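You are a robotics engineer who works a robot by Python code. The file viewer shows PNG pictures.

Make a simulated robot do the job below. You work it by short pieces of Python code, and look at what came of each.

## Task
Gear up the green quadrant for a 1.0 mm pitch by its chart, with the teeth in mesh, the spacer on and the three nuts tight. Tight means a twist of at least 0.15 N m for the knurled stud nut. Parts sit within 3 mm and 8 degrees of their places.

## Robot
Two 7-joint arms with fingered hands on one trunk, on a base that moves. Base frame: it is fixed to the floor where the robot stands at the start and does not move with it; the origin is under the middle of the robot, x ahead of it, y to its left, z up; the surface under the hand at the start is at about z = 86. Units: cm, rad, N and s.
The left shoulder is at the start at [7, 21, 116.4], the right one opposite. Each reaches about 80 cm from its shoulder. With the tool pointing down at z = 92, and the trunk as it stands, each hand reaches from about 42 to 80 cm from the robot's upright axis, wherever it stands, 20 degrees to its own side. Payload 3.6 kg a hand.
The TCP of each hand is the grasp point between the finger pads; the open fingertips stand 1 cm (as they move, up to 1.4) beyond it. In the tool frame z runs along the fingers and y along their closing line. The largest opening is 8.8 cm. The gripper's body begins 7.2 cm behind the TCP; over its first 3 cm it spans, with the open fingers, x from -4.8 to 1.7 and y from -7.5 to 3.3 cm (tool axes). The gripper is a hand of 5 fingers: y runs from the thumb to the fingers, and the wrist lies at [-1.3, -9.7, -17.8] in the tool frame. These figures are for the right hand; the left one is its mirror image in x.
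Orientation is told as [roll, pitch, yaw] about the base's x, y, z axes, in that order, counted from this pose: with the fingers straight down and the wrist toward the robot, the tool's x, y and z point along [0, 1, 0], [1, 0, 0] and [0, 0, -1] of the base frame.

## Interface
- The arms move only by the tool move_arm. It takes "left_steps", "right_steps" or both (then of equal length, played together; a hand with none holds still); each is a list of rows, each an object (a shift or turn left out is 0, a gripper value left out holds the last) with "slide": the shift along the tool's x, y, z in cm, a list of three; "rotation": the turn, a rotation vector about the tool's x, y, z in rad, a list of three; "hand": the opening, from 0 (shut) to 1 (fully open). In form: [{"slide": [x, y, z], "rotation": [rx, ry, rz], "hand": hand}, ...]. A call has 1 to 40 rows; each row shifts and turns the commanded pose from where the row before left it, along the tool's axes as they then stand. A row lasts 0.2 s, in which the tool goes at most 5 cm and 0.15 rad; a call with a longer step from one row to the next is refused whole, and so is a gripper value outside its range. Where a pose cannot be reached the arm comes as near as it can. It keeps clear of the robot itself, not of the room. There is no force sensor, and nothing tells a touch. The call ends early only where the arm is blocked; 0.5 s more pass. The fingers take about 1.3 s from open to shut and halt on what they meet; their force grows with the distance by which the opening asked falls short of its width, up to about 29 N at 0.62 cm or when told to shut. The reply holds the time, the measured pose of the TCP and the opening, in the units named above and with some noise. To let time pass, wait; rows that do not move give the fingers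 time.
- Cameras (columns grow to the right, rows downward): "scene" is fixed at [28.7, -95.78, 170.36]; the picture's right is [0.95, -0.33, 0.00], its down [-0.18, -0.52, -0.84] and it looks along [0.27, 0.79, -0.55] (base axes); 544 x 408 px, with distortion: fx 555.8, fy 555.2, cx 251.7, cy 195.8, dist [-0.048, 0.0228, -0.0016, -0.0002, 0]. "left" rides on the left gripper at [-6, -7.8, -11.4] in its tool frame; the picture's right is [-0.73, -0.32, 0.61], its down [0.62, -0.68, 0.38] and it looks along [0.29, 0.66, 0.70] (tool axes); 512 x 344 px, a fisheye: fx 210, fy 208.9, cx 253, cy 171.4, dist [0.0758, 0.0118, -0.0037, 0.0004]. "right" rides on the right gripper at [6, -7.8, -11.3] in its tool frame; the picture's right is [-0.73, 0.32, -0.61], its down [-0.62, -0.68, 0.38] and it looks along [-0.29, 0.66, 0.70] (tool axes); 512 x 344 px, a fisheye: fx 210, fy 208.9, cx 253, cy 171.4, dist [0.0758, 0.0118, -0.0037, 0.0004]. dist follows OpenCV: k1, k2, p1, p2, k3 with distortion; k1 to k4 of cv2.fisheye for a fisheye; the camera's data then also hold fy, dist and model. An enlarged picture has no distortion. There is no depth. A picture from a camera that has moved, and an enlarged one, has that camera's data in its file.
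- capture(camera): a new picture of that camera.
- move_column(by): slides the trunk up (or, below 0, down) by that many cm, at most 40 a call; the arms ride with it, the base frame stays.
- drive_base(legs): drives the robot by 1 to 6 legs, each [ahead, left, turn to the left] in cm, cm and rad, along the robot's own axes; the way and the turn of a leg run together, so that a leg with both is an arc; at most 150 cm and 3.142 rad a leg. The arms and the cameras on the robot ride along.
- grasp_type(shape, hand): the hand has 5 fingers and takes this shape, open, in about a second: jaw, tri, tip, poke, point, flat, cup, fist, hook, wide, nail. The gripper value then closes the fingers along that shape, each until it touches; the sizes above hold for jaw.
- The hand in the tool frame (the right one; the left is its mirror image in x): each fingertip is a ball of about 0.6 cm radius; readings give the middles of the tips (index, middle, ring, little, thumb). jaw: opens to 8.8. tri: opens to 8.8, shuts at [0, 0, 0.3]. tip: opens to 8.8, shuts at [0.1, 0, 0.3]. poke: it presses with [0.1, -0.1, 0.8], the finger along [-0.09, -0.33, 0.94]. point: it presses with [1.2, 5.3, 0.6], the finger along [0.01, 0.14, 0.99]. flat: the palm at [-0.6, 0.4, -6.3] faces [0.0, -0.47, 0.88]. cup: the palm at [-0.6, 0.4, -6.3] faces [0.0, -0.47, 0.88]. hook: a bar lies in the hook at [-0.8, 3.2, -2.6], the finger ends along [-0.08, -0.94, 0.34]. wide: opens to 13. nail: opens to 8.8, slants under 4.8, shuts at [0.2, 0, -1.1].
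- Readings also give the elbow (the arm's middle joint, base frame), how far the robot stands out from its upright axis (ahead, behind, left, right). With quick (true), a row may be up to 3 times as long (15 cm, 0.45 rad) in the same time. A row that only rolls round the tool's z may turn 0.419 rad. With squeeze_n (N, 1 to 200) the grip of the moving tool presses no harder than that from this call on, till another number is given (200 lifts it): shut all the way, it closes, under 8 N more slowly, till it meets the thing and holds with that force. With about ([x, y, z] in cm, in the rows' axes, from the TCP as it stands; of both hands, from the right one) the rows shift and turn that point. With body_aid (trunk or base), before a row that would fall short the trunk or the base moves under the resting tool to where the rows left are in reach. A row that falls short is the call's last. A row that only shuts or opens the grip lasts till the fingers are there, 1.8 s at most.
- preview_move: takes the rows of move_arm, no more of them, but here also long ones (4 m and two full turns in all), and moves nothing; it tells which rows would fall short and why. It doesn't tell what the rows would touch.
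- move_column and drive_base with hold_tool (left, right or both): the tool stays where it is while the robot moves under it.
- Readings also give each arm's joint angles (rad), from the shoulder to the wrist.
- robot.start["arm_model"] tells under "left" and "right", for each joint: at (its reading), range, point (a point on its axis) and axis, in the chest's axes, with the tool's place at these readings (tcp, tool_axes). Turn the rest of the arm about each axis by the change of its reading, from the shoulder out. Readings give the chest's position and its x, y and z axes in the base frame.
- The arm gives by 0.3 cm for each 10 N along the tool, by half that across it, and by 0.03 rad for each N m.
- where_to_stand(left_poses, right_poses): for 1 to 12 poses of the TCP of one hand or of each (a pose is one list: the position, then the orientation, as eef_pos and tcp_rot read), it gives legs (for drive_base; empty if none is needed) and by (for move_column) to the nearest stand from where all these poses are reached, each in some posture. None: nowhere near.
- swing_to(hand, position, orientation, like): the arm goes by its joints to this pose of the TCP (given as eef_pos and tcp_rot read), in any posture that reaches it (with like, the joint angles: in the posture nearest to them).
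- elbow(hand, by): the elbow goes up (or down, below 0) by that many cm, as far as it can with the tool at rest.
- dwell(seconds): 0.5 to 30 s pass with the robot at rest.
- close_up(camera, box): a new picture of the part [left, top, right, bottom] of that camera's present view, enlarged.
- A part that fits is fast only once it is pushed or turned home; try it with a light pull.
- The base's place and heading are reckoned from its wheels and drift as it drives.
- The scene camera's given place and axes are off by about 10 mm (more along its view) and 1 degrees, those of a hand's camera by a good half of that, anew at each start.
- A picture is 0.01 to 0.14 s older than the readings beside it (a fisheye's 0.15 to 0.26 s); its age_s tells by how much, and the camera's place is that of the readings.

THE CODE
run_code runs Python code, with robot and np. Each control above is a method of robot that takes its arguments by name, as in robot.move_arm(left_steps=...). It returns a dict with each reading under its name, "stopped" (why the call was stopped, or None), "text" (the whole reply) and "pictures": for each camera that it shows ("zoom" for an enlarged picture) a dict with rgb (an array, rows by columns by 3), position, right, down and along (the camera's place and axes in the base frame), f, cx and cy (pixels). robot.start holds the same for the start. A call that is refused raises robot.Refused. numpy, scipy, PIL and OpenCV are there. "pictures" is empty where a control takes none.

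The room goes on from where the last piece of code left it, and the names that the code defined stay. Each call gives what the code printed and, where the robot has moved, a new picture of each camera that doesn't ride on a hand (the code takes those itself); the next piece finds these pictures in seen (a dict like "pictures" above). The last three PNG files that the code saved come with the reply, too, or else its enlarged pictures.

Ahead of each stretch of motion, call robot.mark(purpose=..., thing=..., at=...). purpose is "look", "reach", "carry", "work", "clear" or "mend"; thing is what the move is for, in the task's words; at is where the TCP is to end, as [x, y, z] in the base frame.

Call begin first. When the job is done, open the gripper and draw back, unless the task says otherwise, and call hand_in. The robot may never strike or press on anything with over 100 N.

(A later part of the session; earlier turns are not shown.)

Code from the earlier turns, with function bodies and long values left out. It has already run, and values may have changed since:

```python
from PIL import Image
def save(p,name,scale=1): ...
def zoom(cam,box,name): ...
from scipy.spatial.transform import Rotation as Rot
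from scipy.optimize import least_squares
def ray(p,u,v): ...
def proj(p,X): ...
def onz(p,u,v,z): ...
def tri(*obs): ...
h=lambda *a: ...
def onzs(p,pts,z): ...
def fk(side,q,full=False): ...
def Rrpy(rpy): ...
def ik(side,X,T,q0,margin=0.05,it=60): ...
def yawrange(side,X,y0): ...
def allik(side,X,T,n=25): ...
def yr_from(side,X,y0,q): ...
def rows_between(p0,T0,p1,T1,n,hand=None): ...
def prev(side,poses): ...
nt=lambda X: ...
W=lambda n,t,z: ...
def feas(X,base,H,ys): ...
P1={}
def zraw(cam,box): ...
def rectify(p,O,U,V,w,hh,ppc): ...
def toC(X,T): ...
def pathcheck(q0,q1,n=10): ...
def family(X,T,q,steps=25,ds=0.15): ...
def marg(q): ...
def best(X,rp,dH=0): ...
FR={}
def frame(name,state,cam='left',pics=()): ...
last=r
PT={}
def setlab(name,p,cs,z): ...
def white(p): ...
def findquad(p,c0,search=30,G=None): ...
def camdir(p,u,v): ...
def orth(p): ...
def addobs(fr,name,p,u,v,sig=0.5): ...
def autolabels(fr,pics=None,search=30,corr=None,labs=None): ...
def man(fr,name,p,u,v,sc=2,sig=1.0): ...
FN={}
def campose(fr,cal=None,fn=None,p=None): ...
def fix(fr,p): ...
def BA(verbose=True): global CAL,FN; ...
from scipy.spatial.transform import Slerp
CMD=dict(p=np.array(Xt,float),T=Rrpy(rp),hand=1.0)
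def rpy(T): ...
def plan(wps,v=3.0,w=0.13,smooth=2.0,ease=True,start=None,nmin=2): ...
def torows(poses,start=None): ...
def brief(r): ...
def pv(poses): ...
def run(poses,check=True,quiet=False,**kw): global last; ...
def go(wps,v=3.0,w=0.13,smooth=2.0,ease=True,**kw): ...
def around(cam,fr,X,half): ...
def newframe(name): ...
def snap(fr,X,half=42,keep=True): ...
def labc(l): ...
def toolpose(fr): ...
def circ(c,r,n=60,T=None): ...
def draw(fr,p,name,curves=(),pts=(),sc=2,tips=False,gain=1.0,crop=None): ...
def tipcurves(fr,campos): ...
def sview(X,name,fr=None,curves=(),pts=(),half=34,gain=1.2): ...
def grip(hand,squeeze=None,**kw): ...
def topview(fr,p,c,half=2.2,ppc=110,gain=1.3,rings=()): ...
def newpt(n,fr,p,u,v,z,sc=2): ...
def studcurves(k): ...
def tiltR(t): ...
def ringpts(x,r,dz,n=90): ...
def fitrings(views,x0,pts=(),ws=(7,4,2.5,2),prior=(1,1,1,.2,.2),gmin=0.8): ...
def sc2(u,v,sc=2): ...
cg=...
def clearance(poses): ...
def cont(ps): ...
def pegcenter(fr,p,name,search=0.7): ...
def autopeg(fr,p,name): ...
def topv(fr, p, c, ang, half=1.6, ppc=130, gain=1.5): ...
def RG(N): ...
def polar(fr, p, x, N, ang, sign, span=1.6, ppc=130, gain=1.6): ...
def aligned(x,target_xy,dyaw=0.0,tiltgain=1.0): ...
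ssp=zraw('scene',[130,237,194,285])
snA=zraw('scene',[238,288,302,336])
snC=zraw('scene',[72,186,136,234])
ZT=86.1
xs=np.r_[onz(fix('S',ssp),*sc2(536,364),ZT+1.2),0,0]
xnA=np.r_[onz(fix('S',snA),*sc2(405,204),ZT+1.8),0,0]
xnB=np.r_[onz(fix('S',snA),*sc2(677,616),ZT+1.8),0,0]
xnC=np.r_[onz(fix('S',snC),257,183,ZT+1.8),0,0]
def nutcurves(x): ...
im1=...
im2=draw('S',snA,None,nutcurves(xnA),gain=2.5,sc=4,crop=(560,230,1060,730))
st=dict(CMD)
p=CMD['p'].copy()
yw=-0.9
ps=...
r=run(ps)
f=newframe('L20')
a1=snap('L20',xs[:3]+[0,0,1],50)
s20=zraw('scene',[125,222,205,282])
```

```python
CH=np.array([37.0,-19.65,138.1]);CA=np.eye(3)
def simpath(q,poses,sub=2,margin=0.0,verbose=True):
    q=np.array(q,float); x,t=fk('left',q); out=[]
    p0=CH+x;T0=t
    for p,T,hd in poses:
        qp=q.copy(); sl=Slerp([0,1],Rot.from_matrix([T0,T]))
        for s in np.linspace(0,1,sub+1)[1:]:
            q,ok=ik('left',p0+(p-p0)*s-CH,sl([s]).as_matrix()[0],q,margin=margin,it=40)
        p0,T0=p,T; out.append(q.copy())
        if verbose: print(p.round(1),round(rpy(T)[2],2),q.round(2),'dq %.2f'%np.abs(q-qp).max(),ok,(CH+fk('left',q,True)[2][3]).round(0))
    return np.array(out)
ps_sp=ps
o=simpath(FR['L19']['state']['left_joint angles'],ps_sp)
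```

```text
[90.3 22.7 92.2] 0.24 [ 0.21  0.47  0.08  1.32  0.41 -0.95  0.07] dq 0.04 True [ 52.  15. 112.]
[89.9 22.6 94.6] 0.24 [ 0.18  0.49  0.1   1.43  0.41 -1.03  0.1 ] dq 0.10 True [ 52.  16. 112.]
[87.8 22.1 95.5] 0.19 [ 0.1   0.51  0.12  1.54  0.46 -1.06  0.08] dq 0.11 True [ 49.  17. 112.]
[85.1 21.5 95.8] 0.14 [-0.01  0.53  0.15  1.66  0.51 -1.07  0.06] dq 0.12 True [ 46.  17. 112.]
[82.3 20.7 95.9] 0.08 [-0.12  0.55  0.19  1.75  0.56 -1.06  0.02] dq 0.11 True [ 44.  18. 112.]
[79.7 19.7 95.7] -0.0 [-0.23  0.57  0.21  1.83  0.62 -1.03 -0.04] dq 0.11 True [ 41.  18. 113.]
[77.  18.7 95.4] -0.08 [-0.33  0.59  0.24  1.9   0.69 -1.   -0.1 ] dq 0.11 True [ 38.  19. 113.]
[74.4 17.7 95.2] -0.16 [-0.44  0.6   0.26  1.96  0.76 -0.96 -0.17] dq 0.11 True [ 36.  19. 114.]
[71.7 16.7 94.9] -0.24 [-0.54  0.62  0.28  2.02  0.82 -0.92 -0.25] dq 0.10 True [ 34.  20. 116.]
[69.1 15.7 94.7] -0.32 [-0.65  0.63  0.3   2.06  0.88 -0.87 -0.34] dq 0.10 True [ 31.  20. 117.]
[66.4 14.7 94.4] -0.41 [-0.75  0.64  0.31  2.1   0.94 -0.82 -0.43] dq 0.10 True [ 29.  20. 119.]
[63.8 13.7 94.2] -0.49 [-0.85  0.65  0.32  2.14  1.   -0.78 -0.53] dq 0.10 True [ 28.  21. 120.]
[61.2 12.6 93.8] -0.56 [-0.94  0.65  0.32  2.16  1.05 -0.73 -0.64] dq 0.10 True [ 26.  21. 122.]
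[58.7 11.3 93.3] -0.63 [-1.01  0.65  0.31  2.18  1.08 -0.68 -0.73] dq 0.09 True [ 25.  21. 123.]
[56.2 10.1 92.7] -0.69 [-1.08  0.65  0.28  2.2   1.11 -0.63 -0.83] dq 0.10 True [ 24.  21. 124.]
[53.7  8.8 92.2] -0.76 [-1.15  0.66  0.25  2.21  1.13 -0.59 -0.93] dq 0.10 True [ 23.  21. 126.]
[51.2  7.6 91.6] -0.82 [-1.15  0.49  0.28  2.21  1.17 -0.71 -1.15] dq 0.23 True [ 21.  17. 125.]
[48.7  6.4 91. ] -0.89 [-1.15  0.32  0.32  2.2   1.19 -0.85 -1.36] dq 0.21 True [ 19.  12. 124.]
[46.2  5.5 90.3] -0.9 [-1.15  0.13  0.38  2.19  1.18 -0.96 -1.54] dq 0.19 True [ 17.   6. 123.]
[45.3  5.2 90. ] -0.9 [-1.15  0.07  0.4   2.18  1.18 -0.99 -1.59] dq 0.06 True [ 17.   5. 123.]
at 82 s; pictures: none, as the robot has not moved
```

```python
pcs=fix('S',s20)
def res(x):
    c=np.array([x[0],x[1],ZT+1.2]); top=(proj(pcs,circ(c,1.08,200))+.5)*2-.5; bot=(proj(pcs,circ(c-[0,0,1.2],1.08,200))+.5)*2-.5
    return [np.vstack([top,bot])[:,0].max()-801.5,top[:,1].min()-349,bot[:,1].max()-470]
o=least_squares(res,[49,7],diff_step=1e-4);print(o.x,o.fun)
xs=np.r_[o.x,ZT+1.2,0,0]
sb2=zraw('scene',[195,185,285,253])
draw('S',sb2,'a.png',[],[PT[f'{l}_{i}'] for l in ('b16','b32') for i in range(4)]+[PT['p16'],PT['p32']],sc=1)
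draw('L20',a1,'b.png',[ringpts(xs,1.08,0,40),ringpts(xs,1.1,-1.2,40)],gain=1.3,sc=1)
def armclear(qs):
    m=(99,)
    for i,q in enumerate(qs):
        pts=fk('left',q,True)[2]+CH
        for k,(a,b,r_) in enumerate([(pts[1],pts[3],6),(pts[3],pts[5],5)]):
            for s in np.linspace(0,1,8):
                d=np.linalg.norm(cg-(a+(b-a)*s),axis=1).min()-r_-(1.5 if (k,s) in((0,1),(1,0)) else 0)
                if d<m[0]:m=(round(float(d),1),i,k,round(float(s),2))
    return m
def assess(ps,q=None,verbose=False):
    q=last['left_joint angles'] if q is None else q
    o=simpath(q,ps,verbose=verbose); dq=np.abs(np.diff(np.vstack([q,o]),axis=0)).max(1); mg=np.array([marg(x) for x in o])
    print('n',len(ps),'hand',clearance(ps),'arm',armclear(o),'max dq %.2f@%d'%(dq.max(),dq.argmax()),'margin %.2f@%d'%(mg.min(),mg.argmin()),'end',o[-1].round(2),(CH+fk('left',o[-1],True)[2][3]).round(0)); return o
s=PT['s1']
for yw in (-0.9,-1.2,-0.6):
    ps=plan([([xs[0],xs[1],90.0],yw,0.45),([xs[0],xs[1],87.3],yw,0.45)],v=1.2); o=assess(ps)
    ps2=plan([([xs[0],xs[1],89.5],yw),([58,13,93.5],yw*0.8),([72,19.5,95.5],yw*0.4),([s[0]-8,s[1]+5,96],0),([s[0],s[1],95],0.1)],start=cont(ps),v=2.5); assess(ps2,o[-1])
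```

```text
[50.032  6.902] [ 0.002 -3.663  3.55 ]
n 8 hand (np.float64(15.5), 6, 7) arm (21.4, 5, 1, 1.0) max dq 0.04@6 margin 0.01@0 end [-0.98  0.17  0.37  2.06  1.14 -1.01 -1.5 ] [ 20.   8. 119.]
n 23 hand (np.float64(6.4), 16, 0) arm (1.8, 22, 1, 0.43) max dq 0.08@17 margin 0.16@0 end [ 0.31  0.18  0.16  1.41  0.18 -1.11 -0.1 ] [ 56.   7. 110.]
n 8 hand (np.float64(15.9), 7, 5) arm (19.8, 5, 1, 1.0) max dq 0.05@1 margin 0.01@0 end [-0.94  0.32  0.3   2.03  1.18 -1.11 -1.63] [ 22.  12. 119.]
n 23 hand (np.float64(6.5), 16, 0) arm (2.2, 22, 1, 0.43) max dq 0.10@17 margin 0.20@0 end [ 0.31  0.21  0.13  1.41  0.2  -1.1  -0.07] [ 56.   8. 111.]
n 8 hand (np.float64(15.3), 6, 7) arm (22.6, 5, 1, 1.0) max dq 0.06@2 margin 0.01@0 end [-1.    0.    0.42  2.08  1.08 -0.9  -1.37] [ 19.   3. 119.]
n 23 hand (np.float64(6.2), 15, 0) arm (1.2, 22, 1, 0.43) max dq 0.08@2 margin 0.14@0 end [ 0.32  0.14  0.21  1.41  0.16 -1.11 -0.14] [ 56.   6. 110.]
at 82 s; pictures: a.png, b.png
```

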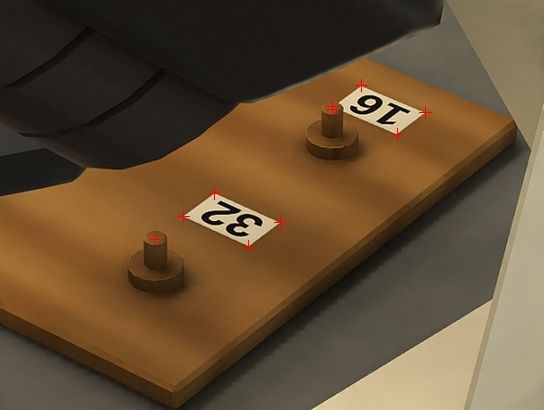

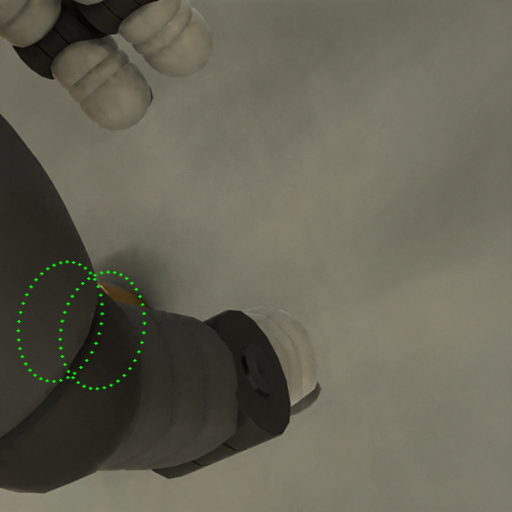

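```python
robot.mark(purpose="mend",thing="brass spacer",at=[xs[0],xs[1],87.3])
ps=plan([([xs[0]-1,xs[1]-0.3,90.0],-1.1,0.45),([xs[0],xs[1],89.4],-1.15,0.45)],v=1.2,smooth=1); assess(ps)
r=run(ps)
f=newframe('L21')
a1=snap('L21',xs[:3]+[0,0,0.5],50)
X,T=toolpose('L21')
xs2=fitrings([('L21',a1,[(1.06,0),(0.69,0)])],xs,ws=(25,14,8,4,2.5),prior=(1,1,0.02,.005,.005))
print(X,CMD['p'],xs2[:3]-X)
draw('L21',a1,'a.png',[ringpts(xs2,1.06,0,40),ringpts(xs2,0.69,0,30),ringpts(xs2,1.1,-1.2,40)],gain=1.3,tips=True);
```

```text
n 6 hand (np.float64(16.1), 5, 7) arm (19.9, 5, 1, 1.0) max dq 0.04@2 margin 0.01@0 end [-0.98  0.3   0.35  2.11  1.18 -1.12 -1.57] [ 21.  11. 120.]
t 83.2 stop None pos [50.04, 7.0, 89.25] err [ 0.01  0.1  -0.15] rot [-0.004, 0.001, -1.15] w 3.95 
 q [-0.977, 0.305, 0.344, 2.112, 1.18, -1.119, -1.564] elb [21.21, 11.48, 119.47] chest [36.93, -19.69, 138.1] 
 tips [[-0.68, 2.55, 0.28], [0.73, 2.57, 0.37], [-0.09, -2.68, 0.07]]
fit [49.922  7.061 87.299 -0.026  0.197] inl 64 / 79
[50.04  7.   89.25] [50.032  6.902 89.4  ] [-0.118  0.061 -1.951]
at 83 s; pictures: scene, a.png
```

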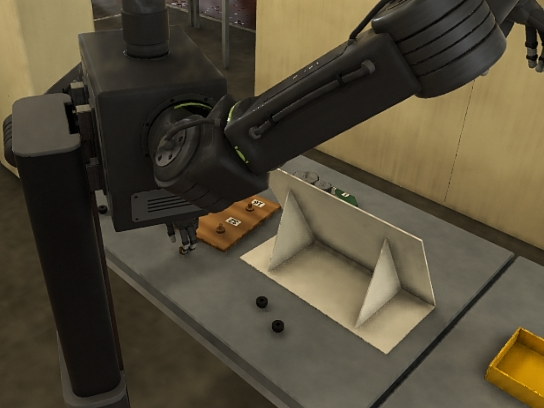

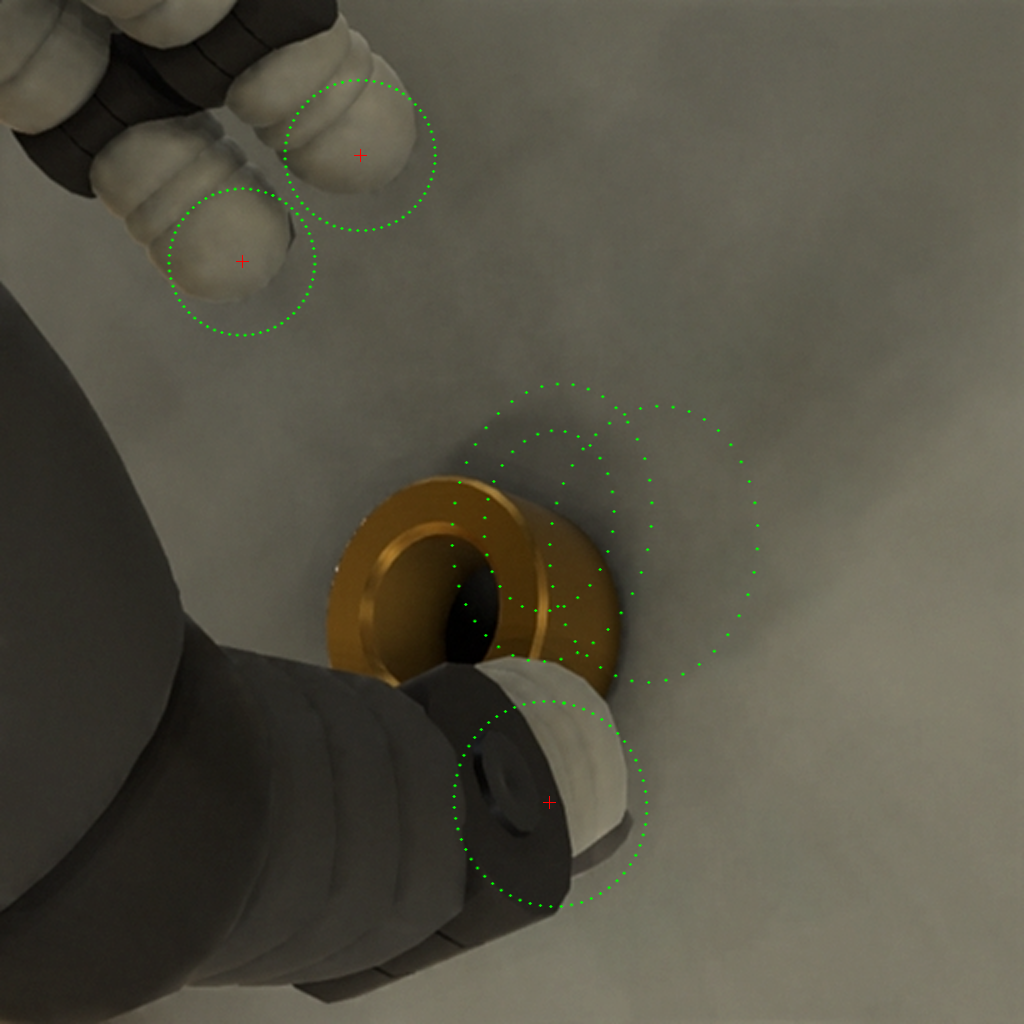

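```python
X0=onz(fix('L21',a1),*sc2(436,612),87.3);print(X0)
for pz in (0.02,2):
    xs2=fitrings([('L21',a1,[(1.1,-0.06),(0.70,0)])],np.r_[X0,0,0],ws=(6,4,2.5),prior=(2,2,pz,.0005,.0005))
    print(X,xs2[:3]-X)
draw('L21',a1,'a.png',[ringpts(xs2,1.1,-.06,40),ringpts(xs2,0.7,0,30),ringpts(xs2,1.1,-1.2,40)],gain=1.3,crop=(250,400,750,800))
s21=sview(xs[:3],'b.png','L21',[ringpts(xs2,1.1,0,40),ringpts(xs2,1.1,-1.2,40)],half=30)
a2=snap('L21',PT['p32'],30);a3=snap('L21',xnA[:3],30)
im=np.hstack([draw('L21',a2,None,[],[PT['p32']]+[PT[f'b32_{i}'] for i in range(4)],sc=1),draw('L21',a3,None,[],[xnA[:3],xnB[:3]],sc=1,gain=2)]);Image.fromarray(im).save('c.png')
```

```text
[50.992  7.627 87.3  ]
fit [51.343  7.519 86.93  -0.    -0.   ] inl 78 / 131
[50.04  7.   89.25] [ 1.303  0.519 -2.32 ]
fit [51.35   7.516 86.919 -0.    -0.   ] inl 81 / 130
[50.04  7.   89.25] [ 1.31   0.516 -2.331]
at 83 s; pictures: a.png, b.png, c.png
```

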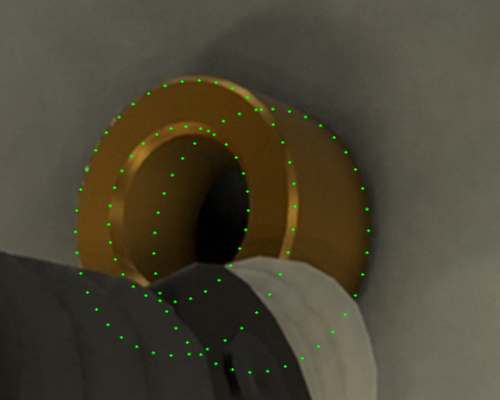

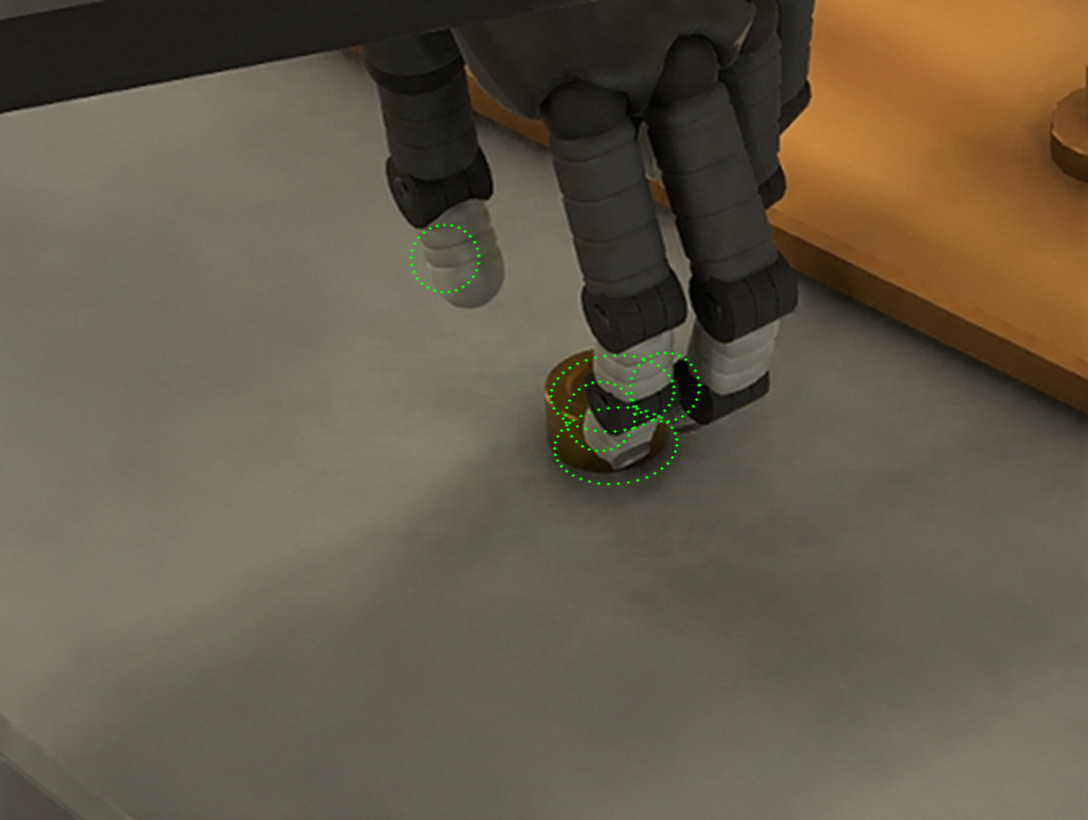

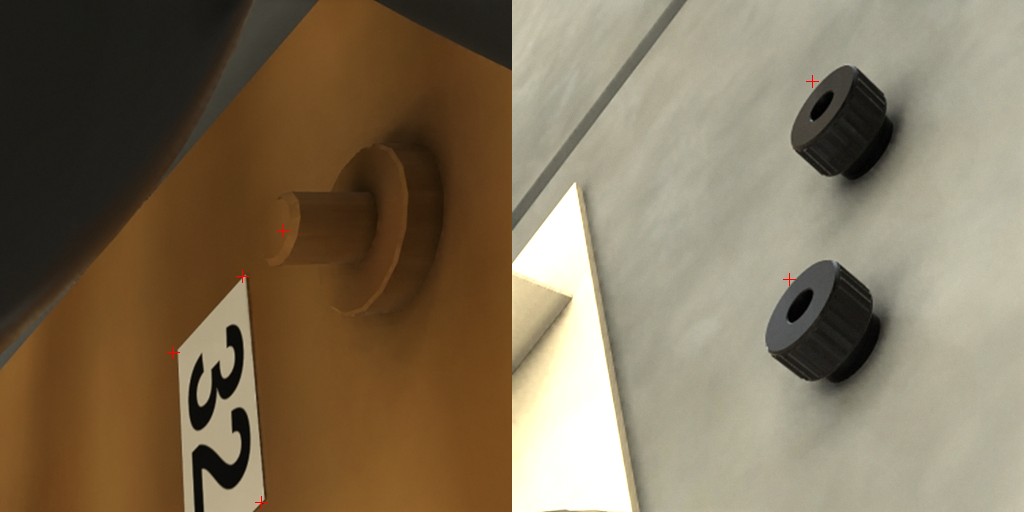

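```python
r=robot.dwell(seconds=1.0); last=r; brief(r)
f=newframe('L22')
a1b=snap('L22',xs[:3]+[0,0,0.5],50)
X,T=toolpose('L22')
xs3=fitrings([('L22',a1b,[(1.1,-0.06),(0.70,0)])],xs2,ws=(6,4,2.5),prior=(2,2,2,.0005,.0005))
print(X,xs3[:3]-X)
s22=sview(xs[:3],None,None,half=30)
im=np.hstack([draw('S',s21,None,sc=3,gain=1.4,crop=(650,350,1150,800)),draw('S',s22,None,sc=3,gain=1.4,crop=(650,350,1150,800))]);Image.fromarray(im).save('b.png')
im=np.hstack([draw('L21',FR['L21']['pics'][1],None,gain=1.3,crop=(250,400,750,800)),draw('L22',a1b,None,gain=1.3,crop=(250,400,750,800))]);Image.fromarray(im).save('a.png')
```

```text
t 84.2 stop None pos [50.04, 6.99, 89.25] err [ 0.01  0.09 -0.15] rot [-0.004, 0.003, -1.15] w 3.95 
 q [-0.977, 0.305, 0.344, 2.112, 1.18, -1.119, -1.562] elb [21.21, 11.48, 119.47] chest [36.94, -19.69, 138.1] 
 tips [[-0.68, 2.55, 0.28], [0.73, 2.57, 0.37], [-0.09, -2.68, 0.07]]
fit [51.662  7.414 86.572 -0.    -0.   ] inl 93 / 123
[50.04  6.99 89.25] [ 1.622  0.424 -2.678]
at 84 s; pictures: scene, b.png, a.png
```

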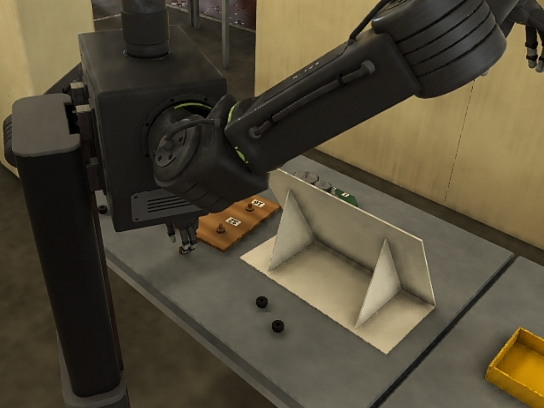

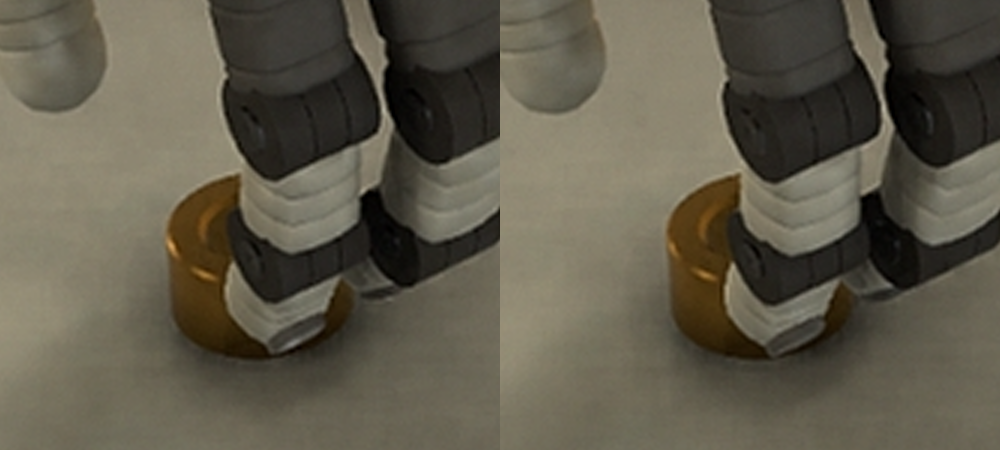

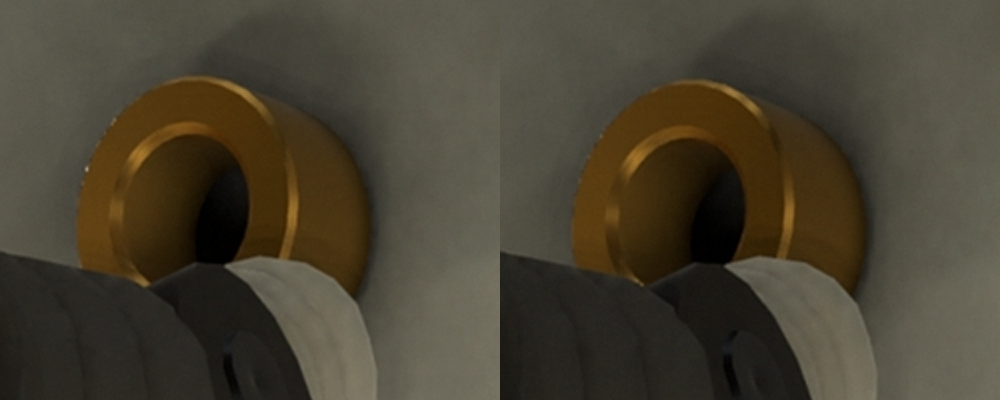

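```python
a2=snap('L22',labc('b32'),35)
print(autolabels('L22',pics=[a2],search=25,corr=lambda p:fix('L22',p),labs=['b32']))
BA(False);print(FN['L22'])
X,T=toolpose('L22')
print(tri((fix('L22',a1b),*sc2(432,615)),(fix('S',s22),*sc2(607,387))),onz(fix('L22',a1b),*sc2(432,615),87.3),onz(fix('S',s22),*sc2(607,387),87.3),X)
c=onz(fix('L22',a1b),*sc2(432,615),87.3); xs=np.r_[c,0,0]
d=c-0.1*T[:,1]-X
tgt=CMD['p']+d; tgt[2]=87.42; print(tgt)
robot.mark(purpose="reach",thing="brass spacer",at=[float(v) for v in tgt])
ps=plan([([tgt[0],tgt[1],89.1],None),(tgt,None)],v=0.7,smooth=0.3); assess(ps)
r=run(ps)
f=newframe('L23'); a1=snap('L23',c,50)
draw('L23',a1,'a.png',[ringpts(xs,1.06,0,40)],gain=1.3,tips=True,sc=1)
s23=sview(c,'b.png',None,half=30)
```

```text
{'b32': 4}
[-0.019  0.001 -0.005  0.     0.    -0.   ]
(array([51.26,  7.56, 87.  ]), [0.04, 0.04]) [51.001  7.632 87.3  ] [51.219  7.223 87.3  ] [50.021  6.991 89.245]
[50.971  7.634 87.42 ]
n 6 hand (np.float64(15.5), 5, 5) arm (19.7, 2, 1, 1.0) max dq 0.02@3 margin 0.18@0 end [-0.92  0.32  0.32  2.02  1.19 -1.11 -1.6 ] [ 23.  12. 118.]
t 86.0 stop None pos [50.91, 7.58, 87.34] err [-0.06 -0.05 -0.08] rot [-0.004, 0.003, -1.15] w 3.95 
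 q [-0.918, 0.323, 0.321, 2.025, 1.189, -1.108, -1.59] elb [22.45, 12.15, 118.58] chest [36.95, -19.69, 138.1] 
 tips [[-0.68, 2.55, 0.28], [0.73, 2.57, 0.37], [-0.09, -2.68, 0.07]]
at 86 s; pictures: scene, a.png, b.png
```

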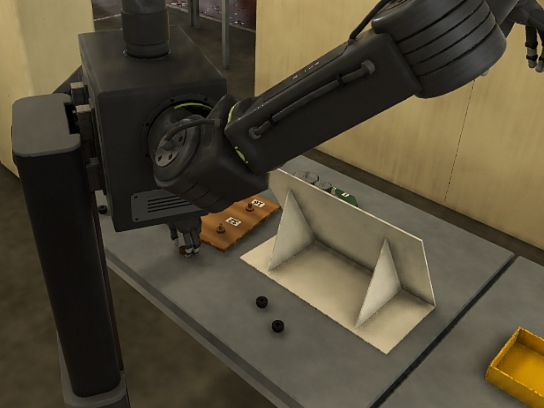

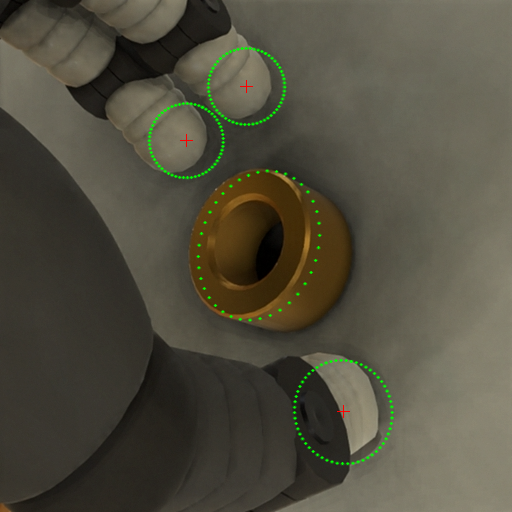

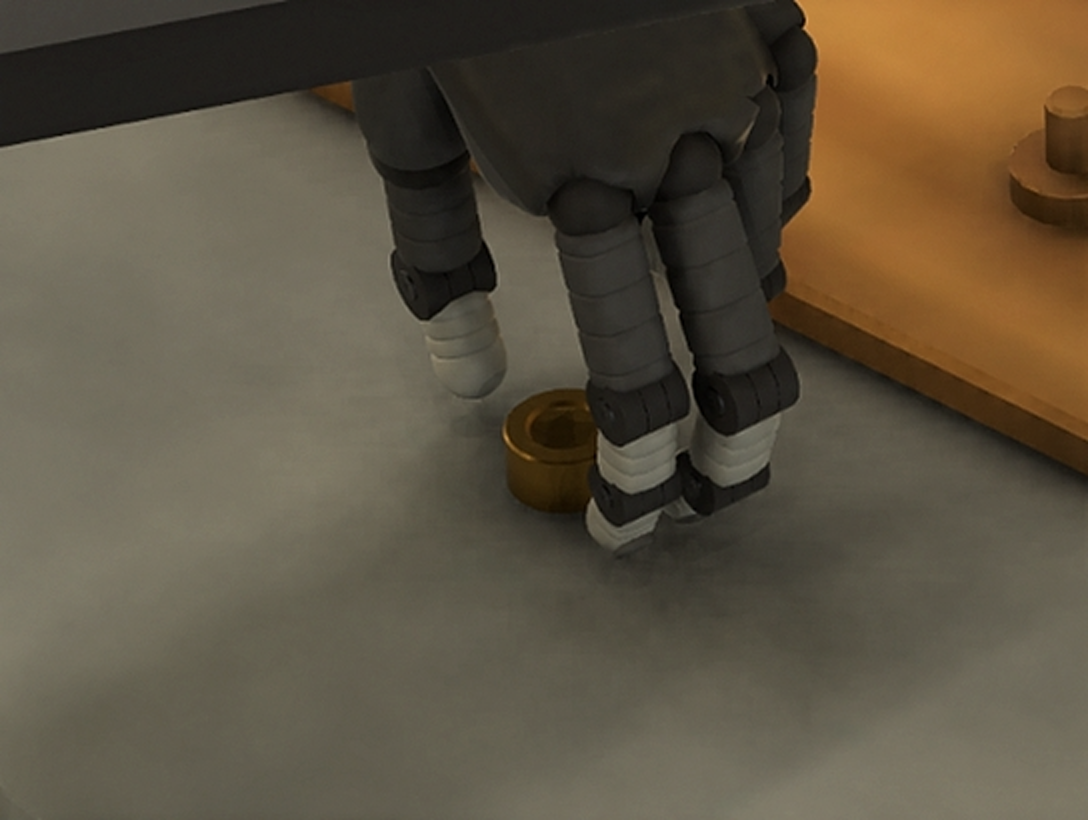

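```python
print('nA',tri((fix('L21',FR['L21']['pics'][3]),800-512,305),(fix('S',snA),*sc2(405,204))),'nB',tri((fix('L21',FR['L21']['pics'][3]),822-512,105),(fix('S',snA),*sc2(677,616))))
r=grip(0.0,10)
f=newframe('L24'); a1=snap('L24',c,45)
draw('L24',a1,'a.png',gain=1.3,sc=1)
s24=sview(c,'b.png',None,half=24)
s=PT['s1'];p0=CMD['p'].copy()
psA=plan([(p0+[0,0,2.2],None)],v=0.8,ease=False)
psA+=plan([(p0+[2.5,2.5,4.5],-1.05),([62,15,94],-0.7),([74,20,95.5],-0.35),([84,19.5,96],-0.1)],start=cont(psA),v=2.6)
o=assess(psA)
for q in family(psA[-1][0],psA[-1][1],o[-1],ds=0.25): print(q.round(2),(CH+fk('left',q,True)[2][3]).round(0))
```

```text
nA (array([ 62.81, -15.94,  87.48]), [0.05, 0.05]) nB (array([ 63.42, -23.7 ,  87.47]), [0.06, 0.06])
t 87.6 stop None pos [50.91, 7.59, 87.33] err [-0.06 -0.04 -0.09] rot [-0.004, 0.003, -1.15] w 1.72 
 q [-0.918, 0.323, 0.321, 2.025, 1.189, -1.107, -1.59] elb [22.45, 12.15, 118.58] chest [36.95, -19.68, 138.1] 
 tips [[-0.73, 1.23, 0.32], [0.7, 1.37, 0.31], [0.02, -1.47, 0.24]]
n 19 hand (np.float64(7.5), 11, 7) arm (11.4, 18, 1, 0.57) max dq 0.10@8 margin 0.19@2 end [-0.    0.39  0.3   1.68  0.6  -1.18 -0.36] [ 47.  14. 110.]
[ 1.62  1.16 -2.51  1.68  0.21 -0.28  1.62] [ 58.  29. 137.]
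[ 1.55  1.2  -2.4   1.68  0.32 -0.29  1.46] [ 57.  29. 136.]
[ 1.45  1.23 -2.27  1.68  0.42 -0.31  1.31] [ 56.  30. 135.]
[ 1.34  1.26 -2.12  1.68  0.51 -0.33  1.18] [ 55.  30. 134.]
[ 1.21  1.28 -1.95  1.68  0.58 -0.36  1.06] [ 54.  30. 133.]
[ 1.07  1.29 -1.78  1.68  0.63 -0.38  0.97] [ 53.  30. 132.]
[ 0.93  1.29 -1.61  1.68  0.68 -0.41  0.88] [ 53.  30. 131.]
[ 0.78  1.29 -1.43  1.68  0.72 -0.43  0.8 ] [ 52.  30. 130.]
[ 0.63  1.28 -1.25  1.68  0.75 -0.46  0.72] [ 51.  30. 130.]
[ 0.49  1.26 -1.06  1.68  0.77 -0.5   0.65] [ 51.  30. 128.]
[ 0.35  1.23 -0.88  1.68  0.79 -0.54  0.57] [ 50.  30. 127.]
[ 0.22  1.19 -0.7   1.68  0.81 -0.59  0.48] [ 49.  29. 126.]
[ 0.11  1.12 -0.52  1.68  0.82 -0.65  0.38] [ 48.  28. 124.]
[ 0.02  1.04 -0.35  1.68  0.82 -0.72  0.27] [ 47.  27. 122.]
[-0.04  0.93 -0.2   1.68  0.81 -0.81  0.15] [ 46.  25. 119.]
[-0.06  0.8  -0.06  1.68  0.77 -0.9   0.03] [ 45.  23. 116.]
[-0.06  0.66  0.07  1.68  0.73 -1.   -0.1 ] [ 45.  20. 114.]
[-0.04  0.53  0.19  1.68  0.67 -1.09 -0.23] [ 46.  17. 112.]
[-0.    0.39  0.3   1.68  0.6  -1.18 -0.36] [ 47.  14. 110.]
[ 0.05  0.26  0.42  1.68  0.52 -1.26 -0.49] [ 48.  10. 109.]
[ 0.11  0.14  0.53  1.68  0.44 -1.32 -0.62] [ 50.   7. 108.]
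[ 0.17  0.06  0.62  1.68  0.37 -1.36 -0.72] [ 51.   5. 108.]
at 88 s; pictures: scene, a.png, b.png
```

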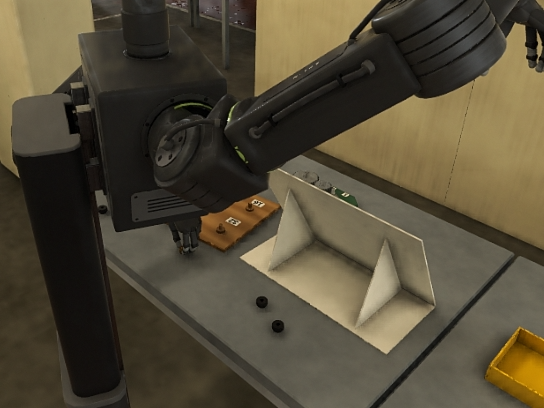

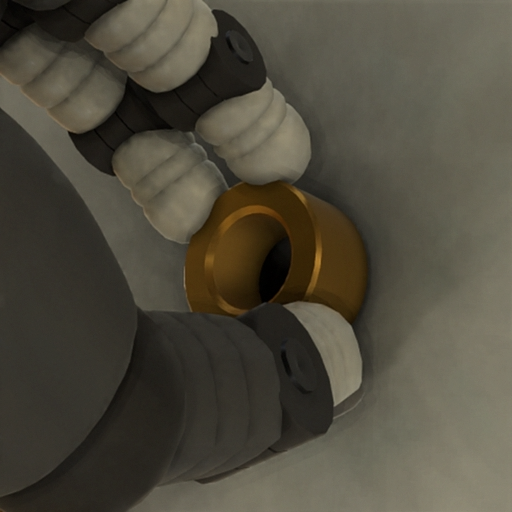

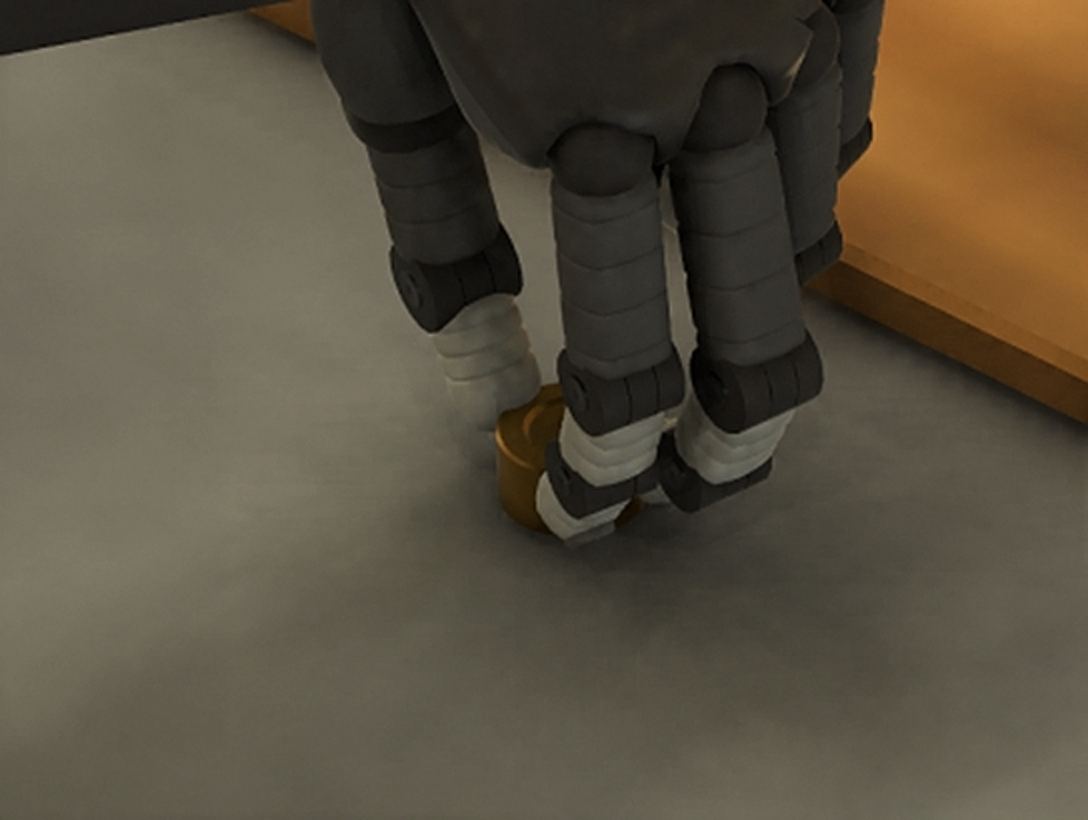

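```python
robot.mark(purpose="mend",thing="brass spacer",at=[float(v) for v in CMD['p']-[0,0,.35]])
p=CMD['p'].copy();T=CMD['T']
r=run([(p,T,0.33),(p+[0.08,0.04,-0.2],T,0.33),(p+[0.1,0.05,-0.38],T,0.33),(p+[0.1,0.05,-0.38],T,0.0)],squeeze_n=10)
f=newframe('L24'); a1=snap('L24',c,45)
draw('L24',a1,'a.png',gain=1.3,sc=1);
```

```text
t 90.2 stop None pos [51.1, 7.72, 87.09] err [0.03 0.04 0.05] rot [-0.004, 0.003, -1.15] w 1.63 
 q [-0.909, 0.325, 0.318, 2.009, 1.19, -1.103, -1.597] elb [22.73, 12.05, 118.24] chest [36.95, -19.69, 138.1] 
 tips [[-0.73, 1.23, 0.32], [0.79, 1.22, 0.42], [0.08, -1.74, 0.2]]
at 90 s; pictures: scene, a.png
```

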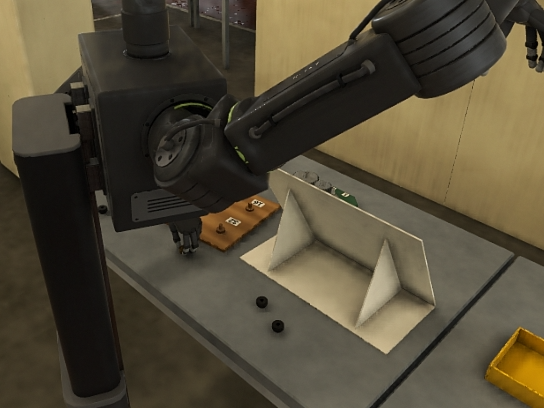

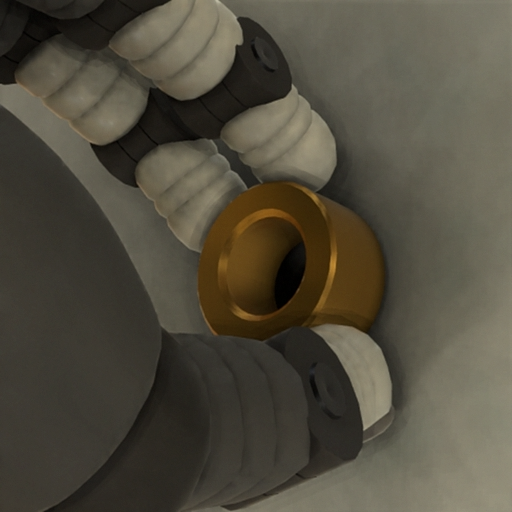

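```python
p0=CMD['p'].copy()
psA=plan([(p0+[0,0,2.2],None)],v=0.8,ease=False)
psA+=plan([(p0+[2.5,2.5,4.5],-1.05),([62,15,94],-0.7),([74,20,95.5],-0.35),([84,19.5,96],-0.1)],start=cont(psA),v=2.6)
oA=assess(psA)
Fm=family(psA[-1][0],psA[-1][1],oA[-1],ds=0.25)
def sweep(q,X,y0,step,lim=0.08):
    y=y0;out=[]
    while abs(y-y0)<4.5:
        ps=[(np.array(X,float),Rrpy([0,0,y+step]),0)]
        q2=simpath(q,ps,verbose=False)[-1]; x,t=fk('left',q2)
        if marg(q2)<lim or q2[3]<0.45 or np.linalg.norm(x+CH-X)>0.1 or np.abs(q2-q).max()>0.3 or armclear([q2])[0]<3 or clearance(ps)[0]<3:break
        q=q2;y+=step
    return round(y,2),q
for dH in (0,-6,-12):
  CH=np.array([37.0,-19.65,138.1+dH])
  for ez in (116,122,127,132,136):
    q=min(Fm,key=lambda q:abs(138.1+fk('left',q,True)[2][3][2]-ez))
    o=''
    for k in ('s1','s3'):
        X=np.array([*PT[k][:2],93.0]); q1=simpath(q,[(X,Rrpy([0,0,0]),0)],sub=8,verbose=False)[-1]
        yp,qp=sweep(q1,X,0,0.1); ym,qm=sweep(qp,X,yp,-0.1); yp2,qp2=sweep(qm,X,ym,0.1)
        o+=f' {k}: {yp} {ym} {yp2} q+{qp2.round(1)}'
    print(dH,ez,o)
CH=np.array([37.0,-19.65,138.1])
```

```text
n 19 hand (np.float64(7.5), 11, 7) arm (11.4, 18, 1, 0.57) max dq 0.10@8 margin 0.20@2 end [-0.    0.39  0.3   1.68  0.6  -1.18 -0.36] [ 47.  14. 110.]
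0 116  s1: 0.4 -1.2 0.4 q+[ 0.3  0.4 -0.2  1.4  0.1 -1.1  0.6] s3: 1.1 -1.0 1.1 q+[ 0.3  0.4 -0.   1.3 -0.2 -1.3  1.1]
0 122  s1: 0.6 -1.2 0.7 q+[ 0.4  0.4 -0.4  1.3 -0.  -1.2  1.1] s3: 1.1 -1.0 1.1 q+[ 0.4  0.5 -0.3  1.3 -0.  -1.3  1.3]
0 127  s1: 0.9 -1.2 0.9 q+[ 0.6  0.6 -0.8  1.3  0.1 -1.3  1.5] s3: 1.1 -1.0 1.1 q+[ 0.5  0.8 -0.8  1.3  0.3 -1.3  1.6]
0 132  s1: 1.1 -0.3 -0.3 q+[ 1.3  0.9 -2.1  1.2  1.3 -0.2  0.4] s3: 1.4 -0.0 1.4 q+[ 1.   0.8 -1.5  1.2  0.6 -1.3  2. ]
0 136  s1: 1.5 -0.3 1.5 q+[ 1.2  0.5 -2.   1.   1.1 -1.3  2.3] s3: 1.8 -1.0 1.8 q+[ 1.2  0.6 -2.   0.9  1.2 -1.3  2.3]
-6 116  s1: 0.4 -1.1 0.5 q+[ 0.4  0.4 -0.2  1.5  0.1 -1.3  0.7] s3: 0.8 -0.9 0.8 q+[ 0.3  0.6 -0.1  1.5  0.1 -1.3  0.9]
-6 122  s1: 0.6 -1.2 0.6 q+[ 0.4  0.6 -0.5  1.5  0.2 -1.3  1. ] s3: 0.8 -1.1 0.8 q+[ 0.3  0.7 -0.4  1.5  0.2 -1.3  1.1]
-6 127  s1: 0.6 -1.3 0.7 q+[ 0.6  0.7 -0.8  1.5  0.3 -1.3  1.3] s3: 0.9 -1.2 0.9 q+[ 0.6  0.9 -0.8  1.5  0.4 -1.3  1.4]
-6 132  s1: 0.9 -0.3 0.9 q+[ 1.1  0.8 -1.6  1.5  0.6 -1.3  1.8] s3: 1.2 -0.1 1.2 q+[ 1.1  1.  -1.6  1.4  0.7 -1.3  2. ]
-6 136  s1: 1.4 -0.0 1.4 q+[ 1.5  0.6 -2.1  1.2  1.1 -1.3  2.3] s3: 1.6 0.1 1.6 q+[ 1.4  0.8 -2.1  1.2  1.1 -1.3  2.3]
-12 116  s1: 0.2 -0.9 0.2 q+[ 0.4  0.6 -0.3  1.7  0.4 -1.3  0.5] s3: 0.5 -0.8 0.5 q+[ 0.3  0.7 -0.1  1.7  0.4 -1.3  0.6]
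-12 122  s1: 0.3 -1.1 0.3 q+[ 0.5  0.7 -0.5  1.7  0.4 -1.3  0.7] s3: 0.6 -0.9 0.6 q+[ 0.4  0.9 -0.4  1.7  0.5 -1.3  0.9]
-12 127  s1: 0.5 -1.2 0.5 q+[ 0.7  0.9 -0.8  1.7  0.5 -1.3  1.1] s3: 0.8 -1.1 0.8 q+[ 0.6  1.  -0.8  1.6  0.5 -1.3  1.3]
-12 132  s1: 0.8 -1.5 0.8 q+[ 1.3  0.9 -1.7  1.6  0.7 -1.3  1.7] s3: 1.0 -1.3 1.1 q+[ 1.3  1.1 -1.7  1.6  0.8 -1.3  1.9]
-12 136  s1: 0 0 0 q+[ 1.9  0.9 -2.6  1.6  0.9 -0.4  1.4] s3: 0 0 0 q+[ 1.9  1.1 -2.6  1.6  1.2 -0.3  0.8]
at 90 s; pictures: none, as the robot has not moved
```

```python
xnA[:3]=[62.8,-15.95,87.48];xnB[:3]=[63.4,-23.7,87.48];xnC[:3]=[34.76,30.9,87.5]
for ez in (122,127,131):
    q=min(Fm,key=lambda q:abs(138.1+fk('left',q,True)[2][3][2]-ez))
    st=dict(p=np.array([*PT['s1'][:2],95.]),T=Rrpy([0,0,0.1]),hand=.45)
    q1=simpath(q,[(st['p'],st['T'],0)],sub=8,verbose=False)[-1]; print('ez',ez,q1.round(2))
    for yw in (-1.5,-1.1):
        ps=plan([([84,19.5,96],-0.3),([72,18,95],-0.7),([61,10,92.5],yw),([57,-2,91.5],yw),([xnA[0]-1,xnA[1]+3,91],yw),([*xnA[:2],90],yw)],start=st,v=2.6,smooth=3)
        print(' A',yw,end=' ');o=assess(ps,q1)
    for yw in (0.2,0.7,1.2):
        ps=plan([([84,21,96],0.2),([60,32,93.5],yw),([xnC[0]+3,xnC[1],91],yw),([*xnC[:2],90],yw)],start=st,v=2.6,smooth=3)
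        print(' C',yw,end=' ');o=assess(ps,q1)
```

```text
ez 122 [ 0.39  0.65 -0.47  1.41  0.47 -0.94  0.45]
 A -1.5 n 28 hand (np.float64(2.8), 24, 2) arm (2.9, 24, 1, 1.0) max dq 0.25@10 margin 0.33@21 end [-0.07  0.55 -0.78  2.01  0.74 -1.05 -0.74] [ 44.  16. 111.]
 A -1.1 n 27 hand (np.float64(4.8), 12, 5) arm (6.3, 23, 1, 1.0) max dq 0.28@16 margin 0.27@20 end [-0.26  0.47 -0.68  2.09  0.4  -0.97 -0.38] [ 39.  14. 110.]
 C 0.2 n 27 hand (np.float64(7.8), 5, 0) arm (8.9, 0, 1, 0.57) max dq 0.28@15 margin 0.00@14 end [-1.14  0.11  0.91  1.6   1.81 -0.78 -1.42] [ 17.   7. 124.]
 C 0.7 n 27 hand (np.float64(7.8), 6, 0) arm (8.9, 0, 1, 0.57) max dq 0.22@22 margin 0.00@17 end [-1.15 -0.01  0.87  1.76  1.4  -0.48 -0.71] [ 17.   3. 124.]
 C 1.2 n 27 hand (np.float64(7.6), 6, 0) arm (8.9, 0, 1, 0.57) max dq 0.14@23 margin 0.00@20 end [-1.15 -0.05  0.79  1.91  0.41 -0.47  0.6 ] [ 17.   2. 124.]
ez 127 [ 0.57  0.82 -0.86  1.41  0.57 -0.83  0.7 ]
 A -1.5 n 28 hand (np.float64(2.8), 24, 2) arm (2.9, 25, 1, 0.86) max dq 0.30@10 margin 0.33@21 end [ 0.22  0.71 -1.15  2.01  0.76 -0.85 -0.48] [ 50.  19. 114.]
 A -1.1 n 27 hand (np.float64(4.8), 12, 5) arm (6.3, 23, 1, 1.0) max dq 0.51@16 margin 0.27@20 end [ 0.01  0.67 -1.02  2.09  0.34 -0.85 -0.  ] [ 46.  18. 113.]
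 C 0.2 n 27 hand (np.float64(7.8), 5, 0) arm (10.8, 0, 1, 0.71) max dq 0.65@21 margin 0.00@20 end [ 0.35  1.42 -2.57  1.68 -1.22 -1.32  3.  ] [ 44.  31. 131.]
 C 0.7 n 27 hand (np.float64(7.8), 6, 0) arm (10.8, 0, 1, 0.71) max dq 0.67@21 margin 0.00@21 end [ 0.52  1.52 -2.57  1.92 -0.81 -1.2   3.  ] [ 43.  32. 134.]
 C 1.2 n 27 hand (np.float64(7.6), 6, 0) arm (10.8, 0, 1, 0.71) max dq 0.91@21 margin 0.00@20 end [ 0.75  1.68 -2.57  2.04 -0.38 -1.01  3.  ] [ 41.  32. 138.]
ez 131 [ 0.98  0.93 -1.52  1.41  0.64 -0.66  1.06]
 A -1.5 n 28 hand (np.float64(2.8), 24, 2) arm (0.8, 27, 1, 0.71) max dq 0.36@8 margin 0.33@21 end [ 0.66  0.76 -1.67  2.01  0.68 -0.62 -0.09] [ 58.  20. 119.]
 A -1.1 n 27 hand (np.float64(4.8), 12, 5) arm (5.4, 26, 1, 0.71) max dq 0.72@15 margin 0.27@20 end [ 0.35  0.77 -1.42  2.09  0.23 -0.77  0.37] [ 52.  21. 116.]
 C 0.2 n 27 hand (np.float64(7.8), 5, 0) arm (11.9, 2, 1, 1.0) max dq 0.35@22 margin 0.00@21 end [ 0.35  1.42 -2.57  1.68 -1.22 -1.32  3.  ] [ 44.  31. 131.]
 C 0.7 n 27 hand (np.float64(7.8), 6, 0) arm (11.9, 2, 1, 1.0) max dq 0.50@22 margin 0.00@22 end [ 0.52  1.52 -2.57  1.92 -0.81 -1.2   3.  ] [ 43.  32. 134.]
 C 1.2 n 27 hand (np.float64(7.6), 6, 0) arm (11.9, 2, 1, 1.0) max dq 0.43@21 margin 0.00@21 end [ 0.75  1.68 -2.57  2.04 -0.38 -1.01  3.  ] [ 41.  32. 138.]
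at 90 s; pictures: none, as the robot has not moved
```

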